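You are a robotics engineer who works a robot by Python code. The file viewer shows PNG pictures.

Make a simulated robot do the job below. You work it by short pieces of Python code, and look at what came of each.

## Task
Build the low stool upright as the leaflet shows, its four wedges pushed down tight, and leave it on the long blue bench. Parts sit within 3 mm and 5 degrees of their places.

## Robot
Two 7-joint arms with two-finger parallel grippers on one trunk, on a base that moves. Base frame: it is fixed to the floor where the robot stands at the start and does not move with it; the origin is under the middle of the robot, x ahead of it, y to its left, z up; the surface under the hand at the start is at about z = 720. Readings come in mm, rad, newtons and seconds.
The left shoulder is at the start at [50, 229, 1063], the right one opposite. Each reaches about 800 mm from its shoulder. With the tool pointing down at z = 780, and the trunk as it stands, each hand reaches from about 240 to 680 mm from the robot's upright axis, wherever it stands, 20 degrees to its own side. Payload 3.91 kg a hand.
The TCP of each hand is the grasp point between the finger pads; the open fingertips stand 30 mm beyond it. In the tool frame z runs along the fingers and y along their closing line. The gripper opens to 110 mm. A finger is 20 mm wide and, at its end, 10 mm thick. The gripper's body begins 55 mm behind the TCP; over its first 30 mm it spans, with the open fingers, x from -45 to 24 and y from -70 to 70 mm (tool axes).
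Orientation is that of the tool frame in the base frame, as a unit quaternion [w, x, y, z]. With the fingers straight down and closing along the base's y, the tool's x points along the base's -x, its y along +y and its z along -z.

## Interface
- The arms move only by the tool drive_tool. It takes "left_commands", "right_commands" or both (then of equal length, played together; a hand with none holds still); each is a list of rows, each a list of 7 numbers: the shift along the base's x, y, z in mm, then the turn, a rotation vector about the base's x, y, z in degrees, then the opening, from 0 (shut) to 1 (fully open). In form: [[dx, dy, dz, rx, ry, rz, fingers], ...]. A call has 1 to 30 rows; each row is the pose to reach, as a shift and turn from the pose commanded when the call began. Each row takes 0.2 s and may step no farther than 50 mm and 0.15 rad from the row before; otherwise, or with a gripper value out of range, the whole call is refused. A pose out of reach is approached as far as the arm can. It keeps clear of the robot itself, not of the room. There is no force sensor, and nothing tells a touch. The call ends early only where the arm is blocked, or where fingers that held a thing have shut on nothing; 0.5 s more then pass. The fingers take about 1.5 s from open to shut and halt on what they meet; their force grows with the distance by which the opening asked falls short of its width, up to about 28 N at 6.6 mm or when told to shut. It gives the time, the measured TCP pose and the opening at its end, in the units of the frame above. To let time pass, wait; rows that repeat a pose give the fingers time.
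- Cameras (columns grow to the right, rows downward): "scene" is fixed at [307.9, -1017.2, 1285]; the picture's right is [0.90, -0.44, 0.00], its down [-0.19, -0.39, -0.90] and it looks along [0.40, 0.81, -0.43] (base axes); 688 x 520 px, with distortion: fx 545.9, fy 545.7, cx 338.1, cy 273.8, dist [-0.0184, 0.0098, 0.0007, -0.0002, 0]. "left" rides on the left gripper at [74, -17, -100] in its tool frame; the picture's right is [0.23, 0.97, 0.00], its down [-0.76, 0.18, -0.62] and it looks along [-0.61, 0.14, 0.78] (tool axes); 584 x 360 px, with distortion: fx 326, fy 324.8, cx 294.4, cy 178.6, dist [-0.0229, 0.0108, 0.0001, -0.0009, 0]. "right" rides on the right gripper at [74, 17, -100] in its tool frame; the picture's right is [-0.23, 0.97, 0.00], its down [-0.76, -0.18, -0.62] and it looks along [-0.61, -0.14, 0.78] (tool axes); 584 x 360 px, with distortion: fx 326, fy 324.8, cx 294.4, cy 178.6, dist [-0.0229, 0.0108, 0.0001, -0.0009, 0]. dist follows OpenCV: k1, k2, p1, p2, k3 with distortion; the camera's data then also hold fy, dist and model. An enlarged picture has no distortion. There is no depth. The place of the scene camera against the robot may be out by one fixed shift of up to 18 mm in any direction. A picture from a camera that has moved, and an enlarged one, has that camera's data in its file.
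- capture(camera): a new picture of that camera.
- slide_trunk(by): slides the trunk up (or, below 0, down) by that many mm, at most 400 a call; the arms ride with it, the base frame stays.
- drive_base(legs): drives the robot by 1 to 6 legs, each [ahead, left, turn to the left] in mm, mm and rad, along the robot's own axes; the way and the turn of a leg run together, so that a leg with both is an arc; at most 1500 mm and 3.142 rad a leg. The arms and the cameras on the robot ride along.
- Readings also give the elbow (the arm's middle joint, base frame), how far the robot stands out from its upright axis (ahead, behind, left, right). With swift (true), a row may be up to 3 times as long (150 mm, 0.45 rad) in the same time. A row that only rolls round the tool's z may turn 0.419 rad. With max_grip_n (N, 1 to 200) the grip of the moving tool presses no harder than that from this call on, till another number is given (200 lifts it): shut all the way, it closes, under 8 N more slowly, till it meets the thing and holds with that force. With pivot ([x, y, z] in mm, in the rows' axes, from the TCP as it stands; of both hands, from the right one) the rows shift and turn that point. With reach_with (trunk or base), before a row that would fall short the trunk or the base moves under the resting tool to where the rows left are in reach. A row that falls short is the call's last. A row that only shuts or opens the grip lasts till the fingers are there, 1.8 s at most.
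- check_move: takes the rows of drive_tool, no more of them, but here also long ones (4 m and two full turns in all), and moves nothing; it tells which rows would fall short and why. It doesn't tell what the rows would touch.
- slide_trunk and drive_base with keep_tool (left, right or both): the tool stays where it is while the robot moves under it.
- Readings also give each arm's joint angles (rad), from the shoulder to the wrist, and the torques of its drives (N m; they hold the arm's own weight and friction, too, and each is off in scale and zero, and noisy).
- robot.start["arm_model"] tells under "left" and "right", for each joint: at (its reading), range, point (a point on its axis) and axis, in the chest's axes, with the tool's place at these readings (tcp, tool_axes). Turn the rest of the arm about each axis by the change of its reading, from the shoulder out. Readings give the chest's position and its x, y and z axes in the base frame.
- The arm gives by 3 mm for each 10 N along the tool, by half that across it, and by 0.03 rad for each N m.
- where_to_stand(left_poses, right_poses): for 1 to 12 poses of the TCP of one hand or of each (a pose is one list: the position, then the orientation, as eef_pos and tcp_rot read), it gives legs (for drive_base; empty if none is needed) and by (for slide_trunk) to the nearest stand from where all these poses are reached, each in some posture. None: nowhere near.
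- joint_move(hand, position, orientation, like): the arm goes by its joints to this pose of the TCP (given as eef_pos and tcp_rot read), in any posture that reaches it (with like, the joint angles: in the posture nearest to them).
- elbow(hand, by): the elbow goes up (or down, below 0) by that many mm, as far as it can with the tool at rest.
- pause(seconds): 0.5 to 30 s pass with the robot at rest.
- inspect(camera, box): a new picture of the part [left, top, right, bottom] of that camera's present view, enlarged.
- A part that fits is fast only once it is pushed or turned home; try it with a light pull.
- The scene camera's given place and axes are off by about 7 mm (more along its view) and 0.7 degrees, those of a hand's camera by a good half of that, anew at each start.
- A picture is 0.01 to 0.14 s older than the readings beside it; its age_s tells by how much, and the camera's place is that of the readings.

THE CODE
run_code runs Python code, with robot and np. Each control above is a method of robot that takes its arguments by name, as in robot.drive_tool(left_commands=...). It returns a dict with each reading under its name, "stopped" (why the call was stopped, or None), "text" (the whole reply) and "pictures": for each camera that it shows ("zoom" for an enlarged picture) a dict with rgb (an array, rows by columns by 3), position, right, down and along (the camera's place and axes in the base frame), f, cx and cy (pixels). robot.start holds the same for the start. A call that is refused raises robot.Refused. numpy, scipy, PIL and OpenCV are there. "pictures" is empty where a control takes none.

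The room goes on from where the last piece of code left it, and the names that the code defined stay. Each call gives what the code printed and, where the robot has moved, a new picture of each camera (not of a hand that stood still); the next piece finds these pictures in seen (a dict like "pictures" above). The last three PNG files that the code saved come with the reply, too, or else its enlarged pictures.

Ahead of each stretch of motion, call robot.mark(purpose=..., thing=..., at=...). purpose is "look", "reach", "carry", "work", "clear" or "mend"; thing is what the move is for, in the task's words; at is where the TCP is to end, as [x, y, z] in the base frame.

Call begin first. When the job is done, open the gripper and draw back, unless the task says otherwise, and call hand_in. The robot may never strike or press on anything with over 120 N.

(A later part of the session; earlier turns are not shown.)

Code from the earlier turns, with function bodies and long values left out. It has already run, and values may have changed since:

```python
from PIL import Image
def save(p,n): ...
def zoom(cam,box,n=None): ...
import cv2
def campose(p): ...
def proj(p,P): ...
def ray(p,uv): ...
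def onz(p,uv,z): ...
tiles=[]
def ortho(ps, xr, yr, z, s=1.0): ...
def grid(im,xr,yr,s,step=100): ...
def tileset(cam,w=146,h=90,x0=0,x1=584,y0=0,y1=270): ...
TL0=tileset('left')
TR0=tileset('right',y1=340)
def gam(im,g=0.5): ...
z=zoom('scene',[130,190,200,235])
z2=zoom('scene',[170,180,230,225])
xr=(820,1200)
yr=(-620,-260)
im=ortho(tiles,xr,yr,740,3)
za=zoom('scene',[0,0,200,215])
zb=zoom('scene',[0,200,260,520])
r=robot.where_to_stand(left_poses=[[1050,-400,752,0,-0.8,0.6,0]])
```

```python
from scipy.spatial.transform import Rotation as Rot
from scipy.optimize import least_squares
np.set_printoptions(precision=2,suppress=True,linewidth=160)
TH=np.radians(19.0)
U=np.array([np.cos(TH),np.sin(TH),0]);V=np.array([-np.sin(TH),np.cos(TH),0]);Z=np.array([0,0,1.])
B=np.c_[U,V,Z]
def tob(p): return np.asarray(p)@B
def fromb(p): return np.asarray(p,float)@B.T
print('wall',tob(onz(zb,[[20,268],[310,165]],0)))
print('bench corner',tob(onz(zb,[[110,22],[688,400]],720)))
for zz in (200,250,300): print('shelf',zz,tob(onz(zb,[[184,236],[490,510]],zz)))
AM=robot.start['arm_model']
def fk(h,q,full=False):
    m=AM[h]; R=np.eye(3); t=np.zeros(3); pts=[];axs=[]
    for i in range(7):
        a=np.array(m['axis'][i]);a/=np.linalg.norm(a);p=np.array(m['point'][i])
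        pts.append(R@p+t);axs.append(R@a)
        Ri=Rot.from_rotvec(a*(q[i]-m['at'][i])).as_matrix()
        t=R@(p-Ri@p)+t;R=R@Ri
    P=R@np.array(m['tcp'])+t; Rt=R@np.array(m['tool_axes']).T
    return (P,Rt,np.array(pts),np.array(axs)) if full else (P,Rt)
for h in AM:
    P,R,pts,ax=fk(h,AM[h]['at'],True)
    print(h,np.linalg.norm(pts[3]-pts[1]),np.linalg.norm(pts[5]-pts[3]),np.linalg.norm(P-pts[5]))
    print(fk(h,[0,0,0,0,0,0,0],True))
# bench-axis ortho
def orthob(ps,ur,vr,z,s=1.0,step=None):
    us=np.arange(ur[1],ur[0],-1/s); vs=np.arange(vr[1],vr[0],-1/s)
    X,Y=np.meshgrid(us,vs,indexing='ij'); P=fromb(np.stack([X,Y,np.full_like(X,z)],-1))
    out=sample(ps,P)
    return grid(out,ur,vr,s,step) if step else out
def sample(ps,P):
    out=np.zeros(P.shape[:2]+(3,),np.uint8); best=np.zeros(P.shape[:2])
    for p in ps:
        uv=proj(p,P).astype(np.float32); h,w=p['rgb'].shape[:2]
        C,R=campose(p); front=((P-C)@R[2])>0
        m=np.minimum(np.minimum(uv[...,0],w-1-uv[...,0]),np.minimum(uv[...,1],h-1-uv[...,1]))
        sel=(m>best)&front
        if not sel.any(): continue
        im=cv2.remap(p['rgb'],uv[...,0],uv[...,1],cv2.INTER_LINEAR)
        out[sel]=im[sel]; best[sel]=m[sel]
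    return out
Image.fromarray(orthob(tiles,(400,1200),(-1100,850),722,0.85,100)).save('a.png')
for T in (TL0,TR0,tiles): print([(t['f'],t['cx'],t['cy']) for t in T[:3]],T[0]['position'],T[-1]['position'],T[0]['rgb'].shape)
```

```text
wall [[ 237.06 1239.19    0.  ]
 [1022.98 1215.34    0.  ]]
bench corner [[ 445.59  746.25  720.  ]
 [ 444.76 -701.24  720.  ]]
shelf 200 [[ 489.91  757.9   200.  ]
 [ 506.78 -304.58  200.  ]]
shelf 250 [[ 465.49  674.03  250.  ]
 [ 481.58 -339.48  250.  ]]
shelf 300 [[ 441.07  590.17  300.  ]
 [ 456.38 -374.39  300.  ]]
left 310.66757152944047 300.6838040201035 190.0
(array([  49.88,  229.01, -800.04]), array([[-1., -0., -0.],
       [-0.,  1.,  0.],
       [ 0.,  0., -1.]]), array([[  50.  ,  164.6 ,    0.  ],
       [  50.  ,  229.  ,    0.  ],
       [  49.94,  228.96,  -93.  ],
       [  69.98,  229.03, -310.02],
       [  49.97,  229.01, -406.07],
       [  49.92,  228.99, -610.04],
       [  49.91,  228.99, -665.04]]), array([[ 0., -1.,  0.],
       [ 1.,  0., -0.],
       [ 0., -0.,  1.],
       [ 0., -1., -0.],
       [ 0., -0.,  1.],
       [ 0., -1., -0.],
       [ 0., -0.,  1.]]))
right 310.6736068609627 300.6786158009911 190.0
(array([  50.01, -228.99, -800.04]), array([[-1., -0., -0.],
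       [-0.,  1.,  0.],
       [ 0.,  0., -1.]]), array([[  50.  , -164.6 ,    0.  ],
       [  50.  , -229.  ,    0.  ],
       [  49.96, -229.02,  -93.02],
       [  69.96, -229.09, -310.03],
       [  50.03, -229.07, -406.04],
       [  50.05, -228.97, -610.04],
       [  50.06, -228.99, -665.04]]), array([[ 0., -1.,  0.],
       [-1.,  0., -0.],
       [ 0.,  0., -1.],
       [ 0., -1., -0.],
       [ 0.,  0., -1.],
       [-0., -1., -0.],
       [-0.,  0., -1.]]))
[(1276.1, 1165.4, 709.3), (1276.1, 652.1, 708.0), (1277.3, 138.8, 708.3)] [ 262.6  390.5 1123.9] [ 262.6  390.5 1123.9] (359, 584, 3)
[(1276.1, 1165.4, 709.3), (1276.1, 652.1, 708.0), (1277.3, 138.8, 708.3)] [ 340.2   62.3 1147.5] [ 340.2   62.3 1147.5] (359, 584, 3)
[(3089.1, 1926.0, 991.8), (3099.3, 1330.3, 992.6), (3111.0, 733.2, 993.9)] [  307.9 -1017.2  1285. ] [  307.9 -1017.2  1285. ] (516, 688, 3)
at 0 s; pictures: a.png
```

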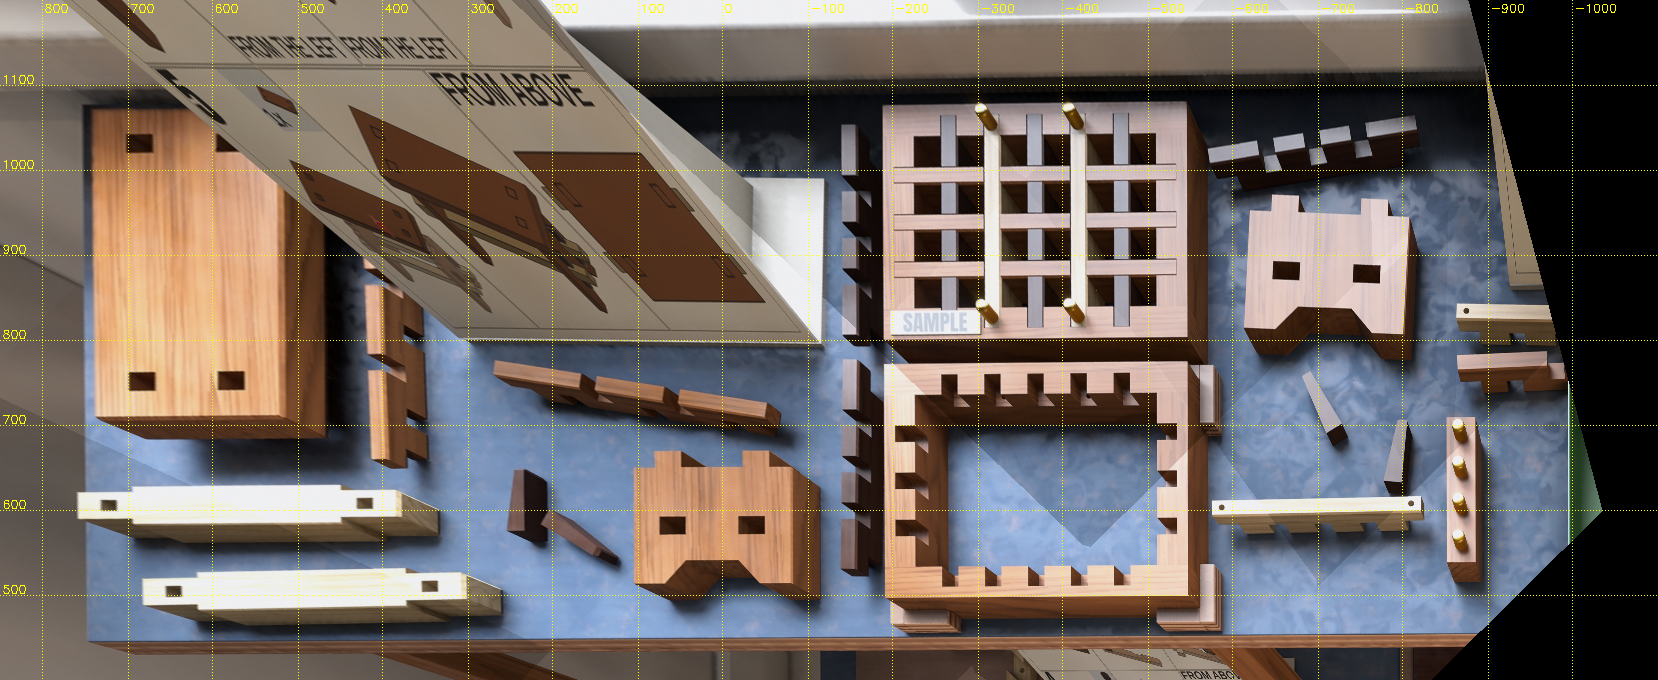

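```python
lib='''
def q2R(q): return Rot.from_quat([q[1],q[2],q[3],q[0]]).as_matrix()
def R2q(R): x,y,z,w=Rot.from_matrix(R).as_quat(); return [w,x,y,z]
def mk(R,p):
    T=np.eye(4);T[:3,:3]=R;T[:3,3]=p;return T
inv=np.linalg.inv
def rv(v,deg=True): return Rot.from_rotvec(np.radians(v) if deg else v).as_matrix()
def d6(x): return mk(rv(np.asarray(x[3:6],float)),x[:3])
def to6(T): return np.r_[T[:3,3],np.degrees(Rot.from_matrix(T[:3,:3]).as_rotvec())]
def ap(T,P): return np.asarray(P,float)@T[:3,:3].T+T[:3,3]
def orth(R): u,s,vt=np.linalg.svd(R); return u@vt
TB=mk(B,[0,0,0])
def rect(x0,x1,y0,y1): return [(x0,y0),(x1,y0),(x1,y1),(x0,y1)]
def shape(kind,D):
    if kind=='end':
        w,a,b,h,H,t1,t2,th,m1,m2,z1,z2=[D['e_'+k] for k in 'w a b h H t1 t2 th m1 m2 z1 z2'.split()]
        o=[(-w,0),(-a,0),(-b,h),(b,h),(a,0),(w,0),(w,H),(t2,H),(t2,th),(t1,th),(t1,H),(-t1,H),(-t1,th),(-t2,th),(-t2,H),(-w,H)]
        return [o,rect(m1,m2,z1,z2),rect(-m2,-m1,z1,z2)],D['e_T']
    if kind=='rail':
        L,s,w,t,h1,h2,hw=[D['r_'+k] for k in 'L s w t h1 h2 hw'.split()]
        o=[(-L,-t),(-s,-t),(-s,-w),(s,-w),(s,-t),(L,-t),(L,t),(s,t),(s,w),(-s,w),(-s,t),(-L,t)]
        return [o,rect(h1,h2,-hw,hw),rect(-h2,-h1,-hw,hw)],D['r_T']
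    if kind=='seat':
        L,w,x1,x2,y1,y2=[D['s_'+k] for k in 'L w x1 x2 y1 y2'.split()]
        return [rect(-L,L,-w,w),rect(x1,x2,y1,y2),rect(x1,x2,-y2,-y1),rect(-x2,-x1,y1,y2),rect(-x2,-x1,-y2,-y1)],D['s_T']
    if kind=='wedge':
        return [[(0,0),(D['w_L'],0),(D['w_L'],D['w_t']),(0,D['w_h'])]],D['w_T']
    if kind[0]=='box':
        return [rect(-kind[1],kind[1],-kind[2],kind[2])],2*kind[3]
def edges(kind,D):
    ps,T=shape(kind,D);E=[]
    for p in ps:
        for i in range(len(p)):
            a=p[i];b=p[(i+1)%len(p)]
            E+=[[(*a,T/2),(*b,T/2)],[(*a,-T/2),(*b,-T/2)],[(*a,-T/2),(*a,T/2)]]
    return np.array(E,float)
def inpoly(p,x,y):
    p=np.array(p);ins=np.zeros(x.shape,bool)
    for i in range(len(p)):
        (x0,y0),(x1,y1)=p[i],p[(i+1)%len(p)]
        if y0==y1: continue
        ins^=((y0>y)!=(y1>y))&(x<(x1-x0)*(y-y0)/(y1-y0)+x0)
    return ins
def blocked(kind,D,T,P,C):
    ps,th=shape(kind,D);Ti=inv(T);p=ap(Ti,P);c=ap(Ti,C);d=c-p;L=np.linalg.norm(d,axis=1);d=d/L[:,None]
    o=np.array(ps[0]);lo=np.r_[o.min(0),-th/2]+1e-3;hi=np.r_[o.max(0),th/2]-1e-3
    with np.errstate(all='ignore'):
        t0=(lo-p)/d;t1=(hi-p)/d
    a=np.maximum(np.minimum(t0,t1).max(1),0.3);b=np.minimum(np.maximum(t0,t1).min(1),L)
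    out=np.zeros(len(p),bool);k=np.where(b>a)[0]
    if len(k):
        t=a[k,None]+(b-a)[k,None]*np.linspace(0,1,40)
        X=p[k,None]+t[...,None]*d[k,None]
        ins=inpoly(ps[0],X[...,0],X[...,1])
        for h in ps[1:]: ins&=~inpoly(h,X[...,0],X[...,1])
        out[k]=ins.any(1)
    return out
def mkview(cam,T,rd=None):
    C,R=campose(T[0]); v=dict(cam=cam,tiles=T,G=mk(orth(R.T),C),rd=rd,e=np.zeros(6))
    for t in T: t['blur']=None
    return v
def camT(v,cal=None,e=None):
    return v['G']@d6((cal or CAL)[v['cam']])@d6(v['e'] if e is None else e)
def tcp(rd,h): return mk(q2R(rd[h+'_tcp_rot']),rd[h+'_eef_pos'])
def handboxes(rd):
    O=[]
    if rd is None: return O
    for h in('left','right'):
        T=tcp(rd,h);w=rd[h+'_grip_width']/2
        for s in(1,-1):
            O.append((('box',13,8,26),T@mk(np.eye(3),[0,s*(w+6),7])))
            O.append((('box',14,11,28),T@mk(np.eye(3),[0,s*(w+9),-30])))
        O.append((('box',38,72,40),T@mk(np.eye(3),[-10,0,-93])))
    return O
def nproj(Tc,P):
    X=ap(inv(Tc),P); return X[...,:2]/X[...,2:3]
def picktile(v,n):
    M=[]
    for t in v['tiles']:
        h,w=t['rgb'].shape[:2];x=n[...,0]*t['f']+t['cx'];y=n[...,1]*t['f']+t['cy']
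        M.append(np.minimum(np.minimum(x,w-1-x),np.minimum(y,h-1-y)))
    M=np.array(M);return M.argmax(0),M.max(0)
def vsample(v,n):
    k,m=picktile(v,n);out=np.zeros(n.shape[:2]+(3,),np.uint8)
    for i in np.unique(k[m>0]):
        t=v['tiles'][i];im=cv2.remap(t['rgb'],(n[...,0]*t['f']+t['cx']).astype('f4'),(n[...,1]*t['f']+t['cy']).astype('f4'),cv2.INTER_LINEAR)
        s=(k==i)&(m>0);out[s]=im[s]
    return out
def vispts(v,kind,T,occ=(),sp=2.0,sel=None):
    E=edges(kind,DIM);I=[];S=[]
    for i,(a,b) in enumerate(E):
        L=np.linalg.norm(b-a)
        if L<4 or (sel and not sel(a,b)): continue
        m=min(2.5,L*0.3);n=min(30,max(2,int((L-2*m)/sp)+1))
        I+=[i]*n;S+=list(np.linspace(m/L,1-m/L,n))
    I=np.array(I);S=np.array(S);P=ap(T,E[I,0]+(E[I,1]-E[I,0])*S[:,None]);Tc=camT(v);C=Tc[:3,3]
    ok=~blocked(kind,DIM,T,P,C)&((P-C)@Tc[:3,2]>10)
    for k,To in list(occ)+handboxes(v['rd']): ok&=~blocked(k,DIM,To,P,C)
    d=(E[I,1]-E[I,0])@T[:3,:3].T;d/=np.linalg.norm(d,axis=1,keepdims=True)
    return I[ok],S[ok],P[ok],d[ok]
def findedges(v,kind,T,rng,occ=(),sel=None,thr=4):
    I,S,P,d=vispts(v,kind,T,occ,sel=sel);Tc=camT(v)
    if len(I)==0: return None
    n=nproj(Tc,P);tg=nproj(Tc,P+d)-n;tg/=np.linalg.norm(tg,axis=1,keepdims=True);nr=np.c_[-tg[:,1],tg[:,0]]
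    dep=(P-Tc[:3,3])@Tc[:3,2];k,m=picktile(v,n);O=[]
    for j in np.where(m>4)[0]:
        t=v['tiles'][k[j]];f=t['f']
        if t.get('blur') is None: t['blur']=cv2.GaussianBlur((255*(t['rgb']/255.)**0.7).astype('f4'),(0,0),0.9)
        N=max(3,int(rng*f/dep[j]));s=np.arange(-N-1,N+2.);u=np.arange(-3,4.)
        c=n[j]*f+[t['cx'],t['cy']];X=c+s[None,:,None]*nr[j]+u[:,None,None]*tg[j]
        pr=cv2.remap(t['blur'],X[...,0].astype('f4'),X[...,1].astype('f4'),cv2.INTER_LINEAR,borderMode=cv2.BORDER_REPLICATE).mean(0)
        g=np.linalg.norm(pr[2:]-pr[:-2],axis=1)/2;s=s[1:-1]
        pk=np.where((g[1:-1]>=g[:-2])&(g[1:-1]>g[2:])&(g[1:-1]>thr))[0]+1
        if len(pk)==0: continue
        i=pk[np.argmax(np.sqrt(g[pk])*np.exp(-0.5*(s[pk]/(0.7*N))**2))]
        o=s[i]+0.5*(g[i-1]-g[i+1])/(g[i-1]-2*g[i]+g[i+1])
        O.append([I[j],S[j],*(n[j]+nr[j]*o/f),*nr[j],dep[j]])
    return np.array(O) if O else None
def eres(O,kind,D,T,Tc):
    E=edges(kind,D);I=O[:,0].astype(int);P=ap(T,E[I,0]+(E[I,1]-E[I,0])*O[:,1:2])
    return ((nproj(Tc,P)-O[:,2:4])*O[:,4:6]).sum(1)*O[:,6]
def fit(views,kind,T,free=(0,1,2,3,4,5),dims=(),rngs=(5,3,1.5,0.8),occ=(),sel=None,prior=None,verbose=True):
    free=list(free);T0=T.copy();x=np.r_[np.zeros(len(free)),[DIM[k] for k in dims]];x0=x.copy()
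    pw=np.r_[1/np.array(prior if prior is not None else [50]*6,float)[free],np.full(len(dims),0.05)]
    def un(x):
        e=np.zeros(6);e[free]=x[:len(free)];D=dict(DIM);D.update(zip(dims,x[len(free):]));return T0@d6(e),D
    for rng in rngs:
        Os=[findedges(v,kind,T,rng,occ,sel) for v in views];Tcs=[camT(v) for v in views]
        def f(x):
            T,D=un(x);return np.concatenate([eres(O,kind,D,T,Tc) for O,Tc in zip(Os,Tcs) if O is not None]+[(x-x0)*pw])
        x=least_squares(f,x,loss='cauchy',f_scale=max(0.15,rng/5)).x;T,D=un(x);DIM.update(D)
    if verbose:
        print(kind,[(v['cam'],len(O),round(float(np.median(abs(eres(O,kind,DIM,T,Tc)))),2)) for v,O,Tc in zip(views,Os,Tcs) if O is not None],'b',to6(inv(TB)@T),{k:round(DIM[k],2) for k in dims})
    return T
def show(v,items,name,box=None,W=1000,occ=(),g=1.0,pad=0.15):
    Tc=camT(v)
    if box is None:
        n=np.concatenate([nproj(Tc,ap(T,edges(k,DIM).reshape(-1,3))) for k,T in items]);lo=n.min(0);hi=n.max(0);m=(hi-lo).max()*pad
        lo=np.maximum(lo-m,[-.92,-.57]);hi=np.minimum(hi+m,[.92,.57])
    else: lo=np.array(box[:2]);hi=np.array(box[2:])
    s=W/(hi-lo).max();X,Y=np.meshgrid(np.arange(lo[0],hi[0],1/s),np.arange(lo[1],hi[1],1/s))
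    im=gam(vsample(v,np.stack([X,Y],-1)),g)
    for i,(k,T) in enumerate(items):
        P=vispts(v,k,T,list(occ)+items[:i]+items[i+1:])[2]
        for p in (nproj(Tc,P)-lo)*s: cv2.circle(im,(int(p[0]*16),int(p[1]*16)),20,(0,255,0),-1,cv2.LINE_AA,4)
    if name: Image.fromarray(im).save(name)
    return im
def vortho(v,ur,vr,z,s,step=None,name=None):
    us=np.arange(ur[1],ur[0],-1/s); vs=np.arange(vr[1],vr[0],-1/s)
    X,Y=np.meshgrid(us,vs,indexing='ij'); P=fromb(np.stack([X,Y,np.full_like(X,z)],-1))
    im=vsample(v,nproj(camT(v),P));im=grid(im,ur,vr,s,step) if step else im
    if name: Image.fromarray(im).save(name)
    return im
def flat(u,v,z,a): return TB@mk(rv([0,0,a]),[u,v,z])
'''
exec(lib)
CAL={'scene':np.zeros(6),'left':np.zeros(6),'right':np.zeros(6)}
DIM=dict(e_w=88,e_a=53,e_b=29.5,e_h=26.5,e_H=129,e_t1=35,e_t2=64,e_th=148,e_m1=29.5,e_m2=59.5,e_z1=54,e_z2=74,e_T=20,
 r_L=183,r_s=120,r_w=19.5,r_t=14.5,r_h1=140,r_h2=158,r_hw=6.8,r_T=19,
 s_L=172,s_w=103,s_x1=122,s_x2=144,s_y1=34,s_y2=65,s_T=19,w_L=70,w_t=11,w_h=21,w_T=13)
S0=mkview('scene',tiles,robot.start);VL0=mkview('left',TL0,robot.start);VR0=mkview('right',TR0,robot.start)
pA=tob([475,122.5,732]);print(pA)
EA=flat(*pA,-90)
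ed=[k for k in DIM if k[:2]=='e_']
EA_R=fit([VR0],'end',EA,free=(0,1,5))
EA_R=fit([VR0],'end',EA_R,free=(0,1,5),dims=ed,rngs=(3,2,1,.8))
show(VR0,[('end',EA_R)],'a.png')
EB=flat(*tob([975,-424,730]),-93)
EB_S=fit([S0],'end',EB,free=(0,1,2,5),rngs=(6,5,3,2,1))
show(S0,[('end',EB_S)],'b.png')
```

```text
[489.   -38.82 732.  ]
end [('right', 404, 0.28)] b [489.27 -38.62 732.    -0.    -0.   -90.06] {}
end [('right', 449, 0.04)] b [489.64 -38.77 732.    -0.    -0.   -90.14] {'e_w': np.float64(87.84), 'e_a': np.float64(52.86), 'e_b': np.float64(29.29), 'e_h': np.float64(25.41), 'e_H': np.float64(127.42), 'e_t1': np.float64(34.35), 'e_t2': np.float64(63.72), 'e_th': np.float64(145.83), 'e_m1': np.float64(29.2), 'e_m2': np.float64(58.92), 'e_z1': np.float64(53.71), 'e_z2': np.float64(73.64), 'e_T': np.float64(19.38)}
end [('scene', 490, 0.16)] b [ 747.4  -733.53  754.57   -0.     -0.    -92.55] {}
at 0 s; pictures: a.png, b.png
```

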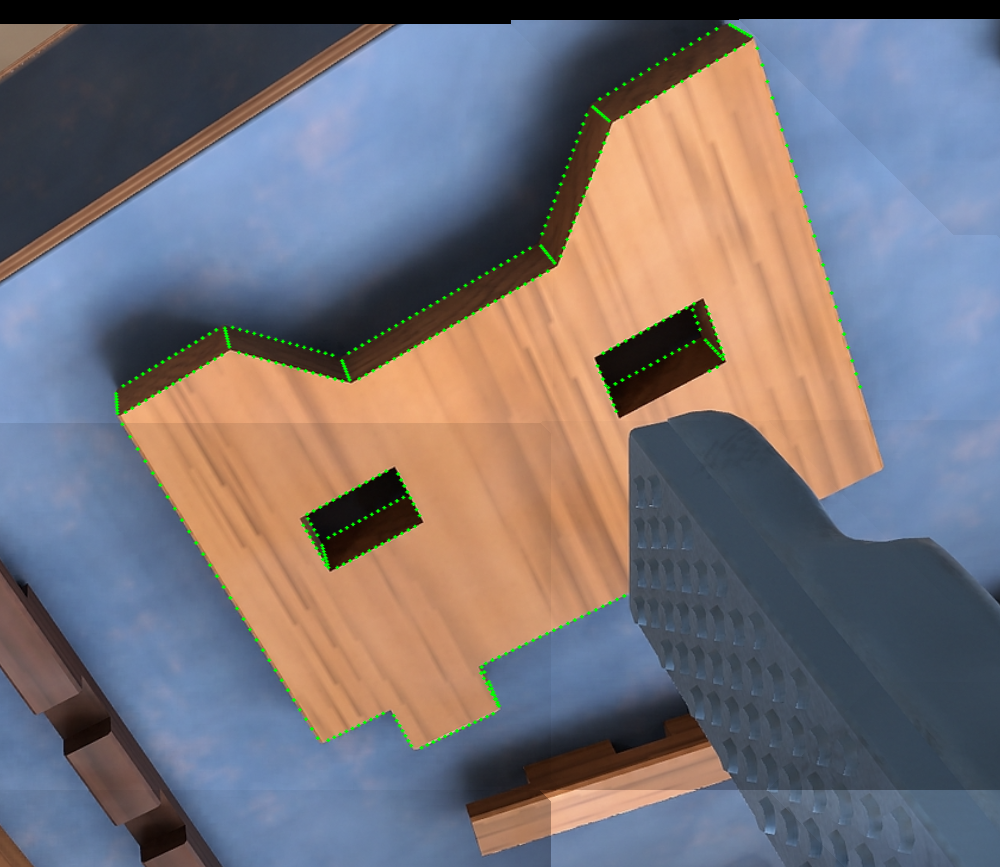

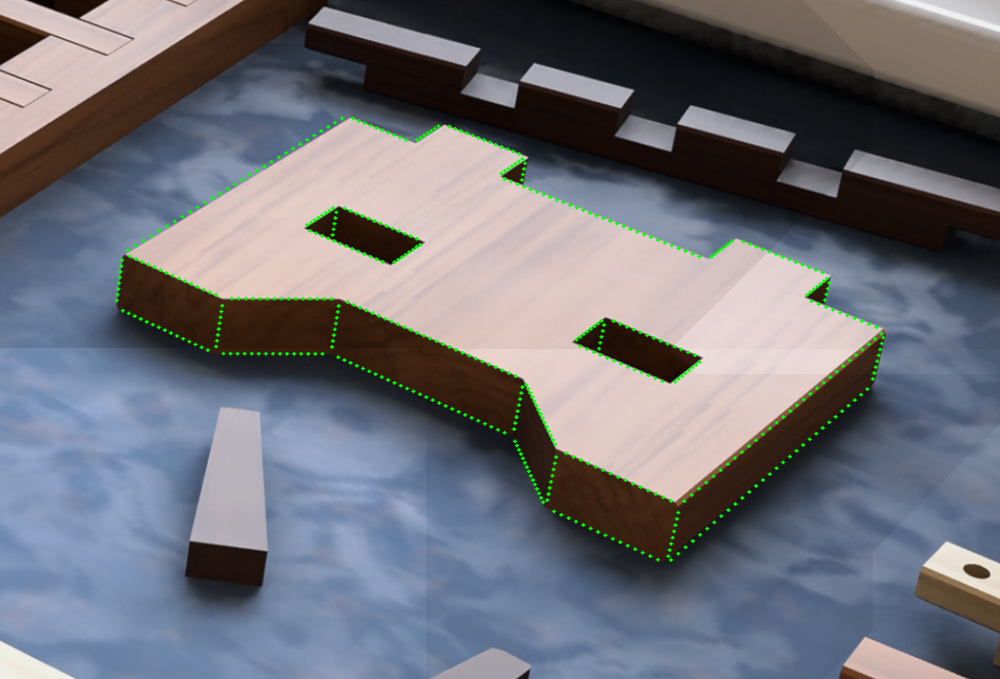

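```python
EB_S=fit([S0],'end',EB_S,rngs=(3,2,1,1))
EA_S=fit([S0],'end',flat(497,-25,732,-90),free=(0,1,5),rngs=(8,6,4))
EA_S=fit([S0],'end',EA_S,rngs=(3,2,1,1))
a=show(S0,[('end',EA_S)],None,g=0.5,W=1200); Image.fromarray(a).save('a.png')
vortho(VL0,(440,760),(-80,720),739,2,50,'b.png')
z=zoom('right',[330,40,450,120]); Image.fromarray(gam(z['rgb'],0.45)).save('c.png')
```

```text
end [('scene', 497, 0.07)] b [ 750.21 -732.16  752.63   -0.16   -0.57  -93.  ] {}
end [('scene', 479, 0.88)] b [495.68 -25.54 732.     0.     0.   -89.74] {}
end [('scene', 478, 0.09)] b [478.75 -56.46 748.39  -0.22  -0.53 -90.19] {}
at 0 s; pictures: a.png, b.png, c.png
```

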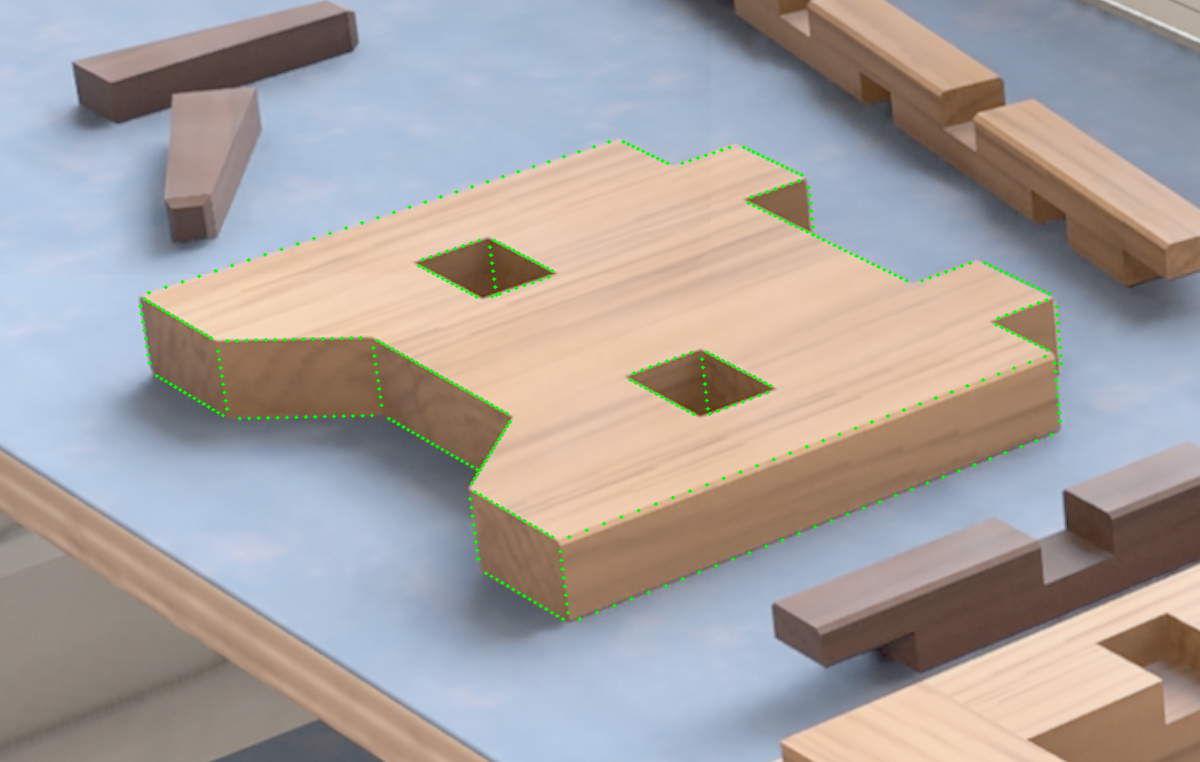

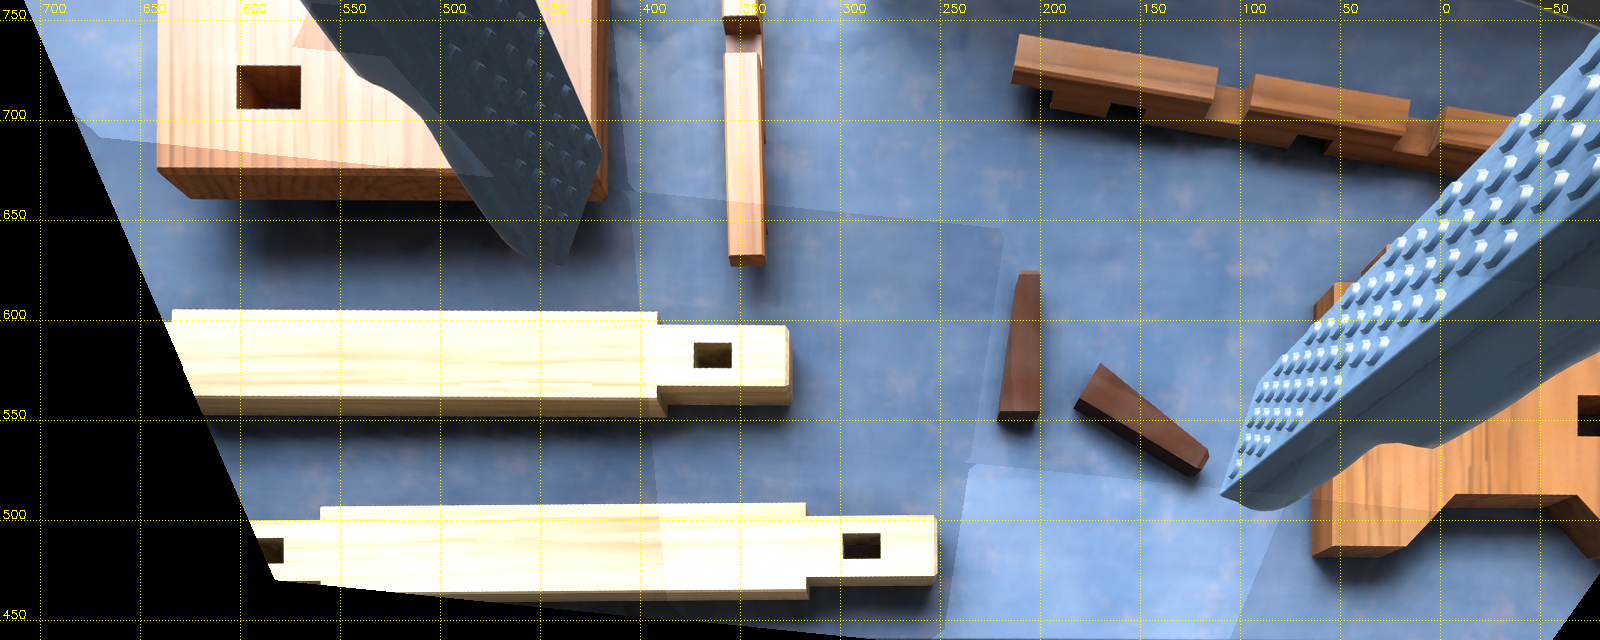

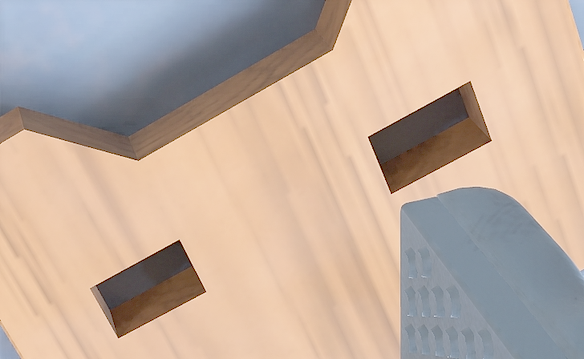

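```python
DIM.update(r_L=185,r_s=121,r_w=21.2,r_t=14.7,r_h1=139.5,r_h2=158,r_hw=6.3,r_T=19)
rd_=[k for k in DIM if k[:2]=='r_'];wd=[k for k in DIM if k[:2]=='w_'];sd=[k for k in DIM if k[:2]=='s_']
R1_L=fit([VL0],'rail',flat(486,438.5,729.5,90.3),free=(0,1,5),dims=rd_,rngs=(2,1.5,1))
R2_L=fit([VL0],'rail',flat(583,513,729.5,89.8),free=(0,1,5),rngs=(2,1.5,1))
W1_L=fit([VL0],'wedge',flat(553,201,726,0),free=(0,1,5),rngs=(5,3,2))
W2_L=fit([VL0],'wedge',flat(561,182,726,-121),free=(0,1,5),rngs=(5,3,2))
W2_L=fit([VL0],'wedge',W2_L,free=(0,1,5),dims=wd,rngs=(2,1,1))
W1_L=fit([VL0],'wedge',W1_L,free=(0,1,5),rngs=(3,2,1))
EA_L=fit([VL0],'end',flat(486,-36,732,-90),free=(0,1,5),rngs=(6,4,2,1))
W2_R=fit([VR0],'wedge',flat(563,178,726,-121),free=(0,1,5),rngs=(6,4,3,2,1))
a=show(VL0,[('rail',R1_L),('rail',R2_L),('wedge',W1_L),('wedge',W2_L),('end',EA_L)],'a.png',W=1800)
show(VR0,[('wedge',W2_R)],'b.png',W=500)
vortho(S0,(440,1060),(80,760),739,1.8,50,'c.png');
```

```text
rail [('left', 300, 0.04)] b [485.85 438.46 729.5    0.     0.    90.46] {'r_L': np.float64(185.26), 'r_s': np.float64(121.18), 'r_w': np.float64(21.97), 'r_t': np.float64(15.22), 'r_h1': np.float64(139.41), 'r_h2': np.float64(158.55), 'r_hw': np.float64(6.36), 'r_T': np.float64(20.24)}
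rail [('left', 267, 0.05)] b [582.99 512.79 729.5    0.     0.    89.7 ] {}
wedge [('left', 127, 0.19)] b [557.79 198.35 726.     0.     0.     0.02] {}
wedge [('left', 79, 0.15)] b [ 559.11  182.06  726.     -0.     -0.   -120.89] {}
wedge [('left', 75, 0.03)] b [ 559.54  181.88  726.     -0.     -0.   -120.9 ] {'w_L': np.float64(69.74), 'w_t': np.float64(18.7), 'w_h': np.float64(20.99), 'w_T': np.float64(10.79)}
wedge [('left', 68, 0.03)] b [558.17 198.14 726.     0.     0.     0.06] {}
end [('left', 169, 0.22)] b [486.57 -35.85 732.     0.     0.   -89.86] {}
wedge [('right', 42, 0.02)] b [ 565.08  171.91  726.     -0.     -0.   -126.87] {}
at 0 s; pictures: a.png, b.png, c.png
```

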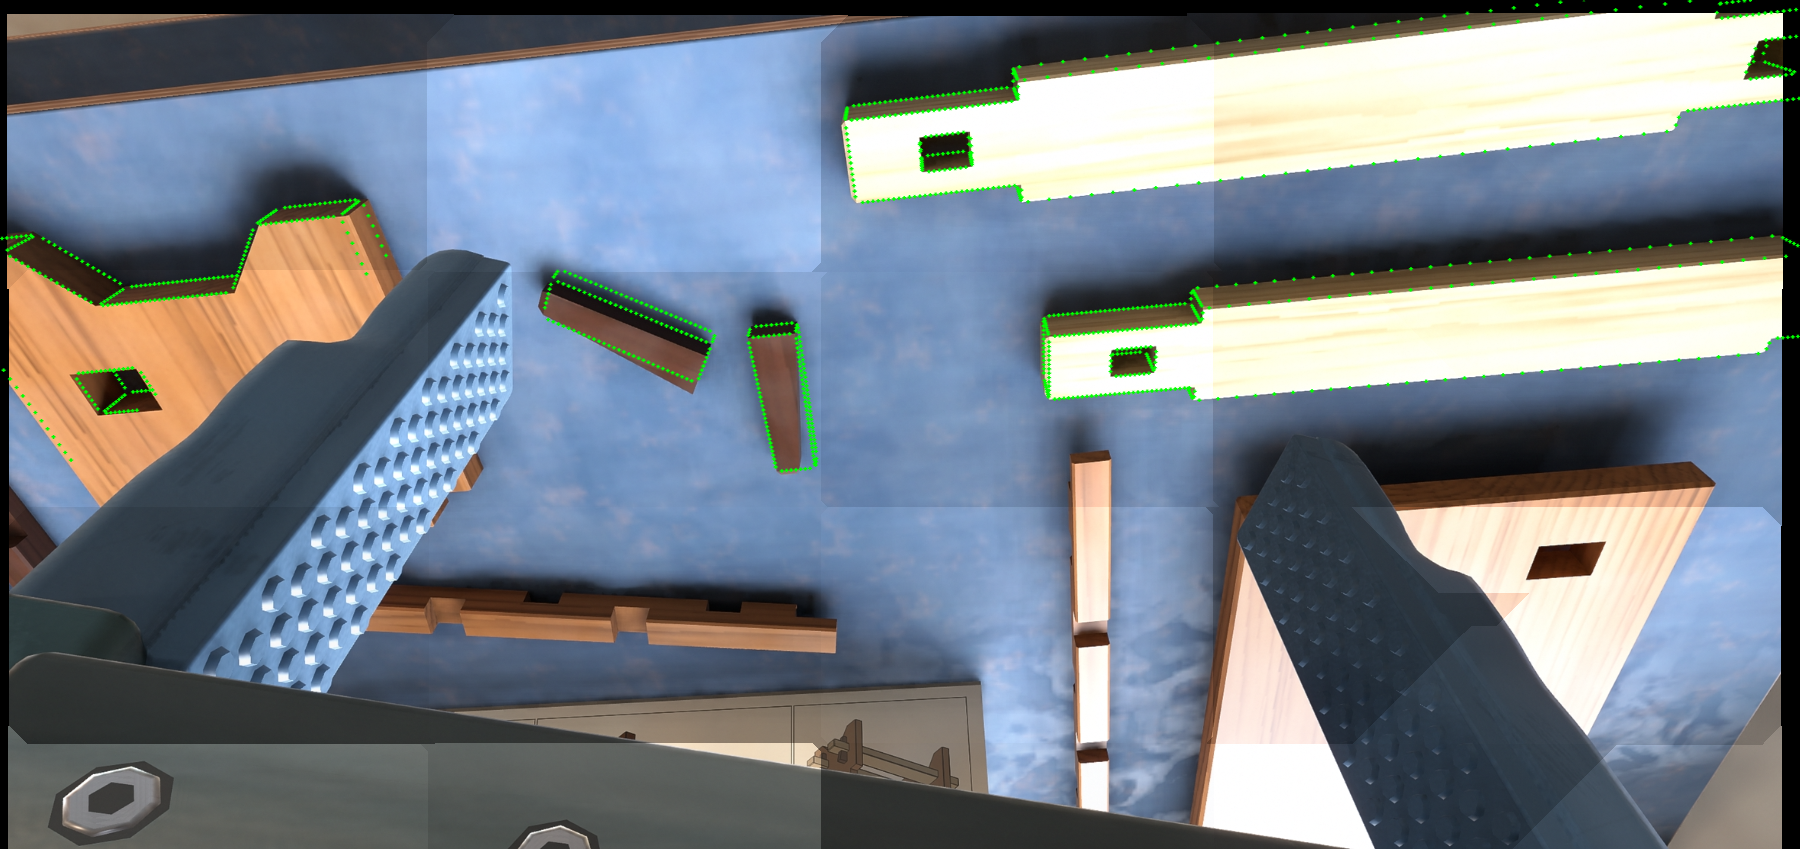

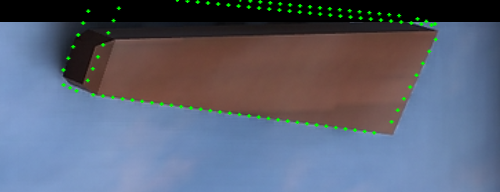

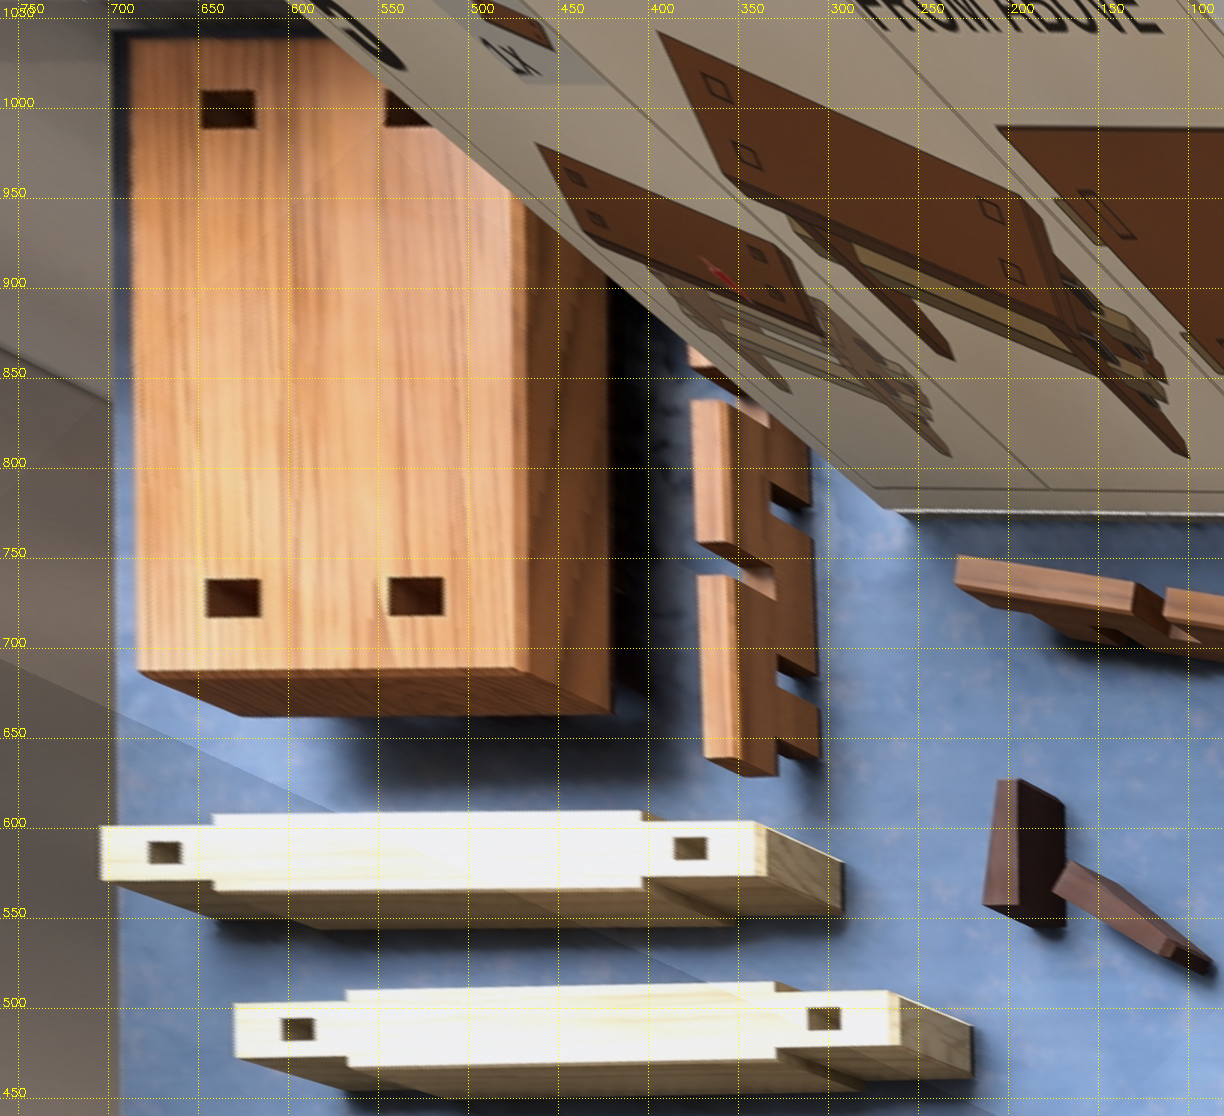

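```python
DIM.update(w_L=70,w_t=11.3,w_h=20.7,w_T=12)
W1_L=fit([VL0],'wedge',flat(*tob([463,369.3,726]),0),free=(0,1,5),rngs=(2,1))
W2_L=fit([VL0],'wedge',flat(*tob([475.7,352.9,726]),-121),free=(0,1,5),dims=wd,rngs=(2,1,.7))
W2_R=fit([VR0],'wedge',flat(566,175,726,-121),free=(0,1,5),rngs=(3,2,1))
EA_L=fit([VL0],'end',flat(486,-33,735,-90),free=(0,1,2,5),rngs=(6,4,3,2,1))
R1_S=fit([S0],'rail',flat(491,450,729,90.8),free=(0,1,2,5),rngs=(2,1.5,1))
R2_S=fit([S0],'rail',flat(587,522,729,90.3),free=(0,1,2,5),rngs=(2,1.5,1))
def sc_flat(u,v,z0,z1,T,a):
    C=tob(S0['G'][:3,3]);P=np.array([u,v,z0]);P=C+(P-C)*(z1-C[2])/(z0-C[2]);return flat(P[0],P[1],z1-T/2,a)
W1_S=fit([S0],'wedge',sc_flat(557.5,195,739,736,12,0),free=(0,1,5),rngs=(2,1.5,1))
W2_S=fit([S0],'wedge',sc_flat(565,176,739,736,12,-121),free=(0,1,5),rngs=(2,1.5,1))
W3_S=fit([S0],'wedge',sc_flat(*tob([882.3,-477.7,740]),741,12,50.9-19),free=(0,1,5),rngs=(2,1.5,1))
W4_S=fit([S0],'wedge',sc_flat(*tob([841,-563.7,740]),741,12,14-19),free=(0,1,5),rngs=(2,1.5,1))
DIM.update(s_L=172,s_w=106,s_x1=121,s_x2=142,s_y1=34,s_y2=65,s_T=19)
SE_S=fit([S0],'seat',sc_flat(863.5,579.5,739,758,19,0.3),free=(0,1,5),dims=sd,rngs=(2,1.5,1))
SE_L=fit([VL0],'seat',flat(840,524,748,0),free=(0,1,2,5),rngs=(8,6,4,2,1))
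show(VL0,[('rail',R1_L),('rail',R2_L),('wedge',W1_L),('wedge',W2_L),('end',EA_L),('seat',SE_L)],'a.png',W=1800)
show(S0,[('rail',R1_S),('rail',R2_S),('wedge',W1_S),('wedge',W2_S),('seat',SE_S)],'b.png',W=1600,pad=.03)
show(S0,[('wedge',W3_S),('wedge',W4_S)],'c.png',W=600);
```

```text
wedge [('left', 95, 0.07)] b [557.85 198.39 726.     0.     0.    -0.26] {}
wedge [('left', 108, 0.01)] b [ 564.81  178.73  726.     -0.     -0.   -120.97] {'w_L': np.float64(69.63), 'w_t': np.float64(11.08), 'w_h': np.float64(20.83), 'w_T': np.float64(11.99)}
wedge [('right', 72, 0.11)] b [ 566.65  173.42  726.     -0.     -0.   -120.59] {}
end [('left', 226, 0.05)] b [482.91 -26.71 742.47  -0.    -0.   -90.46] {}
rail [('scene', 402, 0.18)] b [498.64 469.34 721.15   0.     0.    91.12] {}
rail [('scene', 403, 0.17)] b [595.78 543.6  721.66   0.     0.    90.43] {}
wedge [('scene', 111, 0.05)] b [561.04 201.21 730.     0.     0.     0.72] {}
wedge [('scene', 117, 0.06)] b [ 568.61  183.24  730.     -0.     -0.   -120.71] {}
wedge [('scene', 88, 0.02)] b [ 677.23 -739.46  735.      0.      0.     31.22] {}
wedge [('scene', 114, 0.04)] b [ 610.48 -807.24  735.      0.      0.     -5.29] {}
seat [('scene', 296, 0.07)] b [835.09 529.43 748.5    0.     0.     0.49] {'s_L': np.float64(174.66), 's_w': np.float64(110.98), 's_x1': np.float64(121.19), 's_x2': np.float64(141.71), 's_y1': np.float64(34.11), 's_y2': np.float64(62.85), 's_T': np.float64(16.07)}
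seat [('left', 66, 0.32)] b [851.15 533.83 725.62   0.     0.    -2.53] {}
at 0 s; pictures: a.png, b.png, c.png
```

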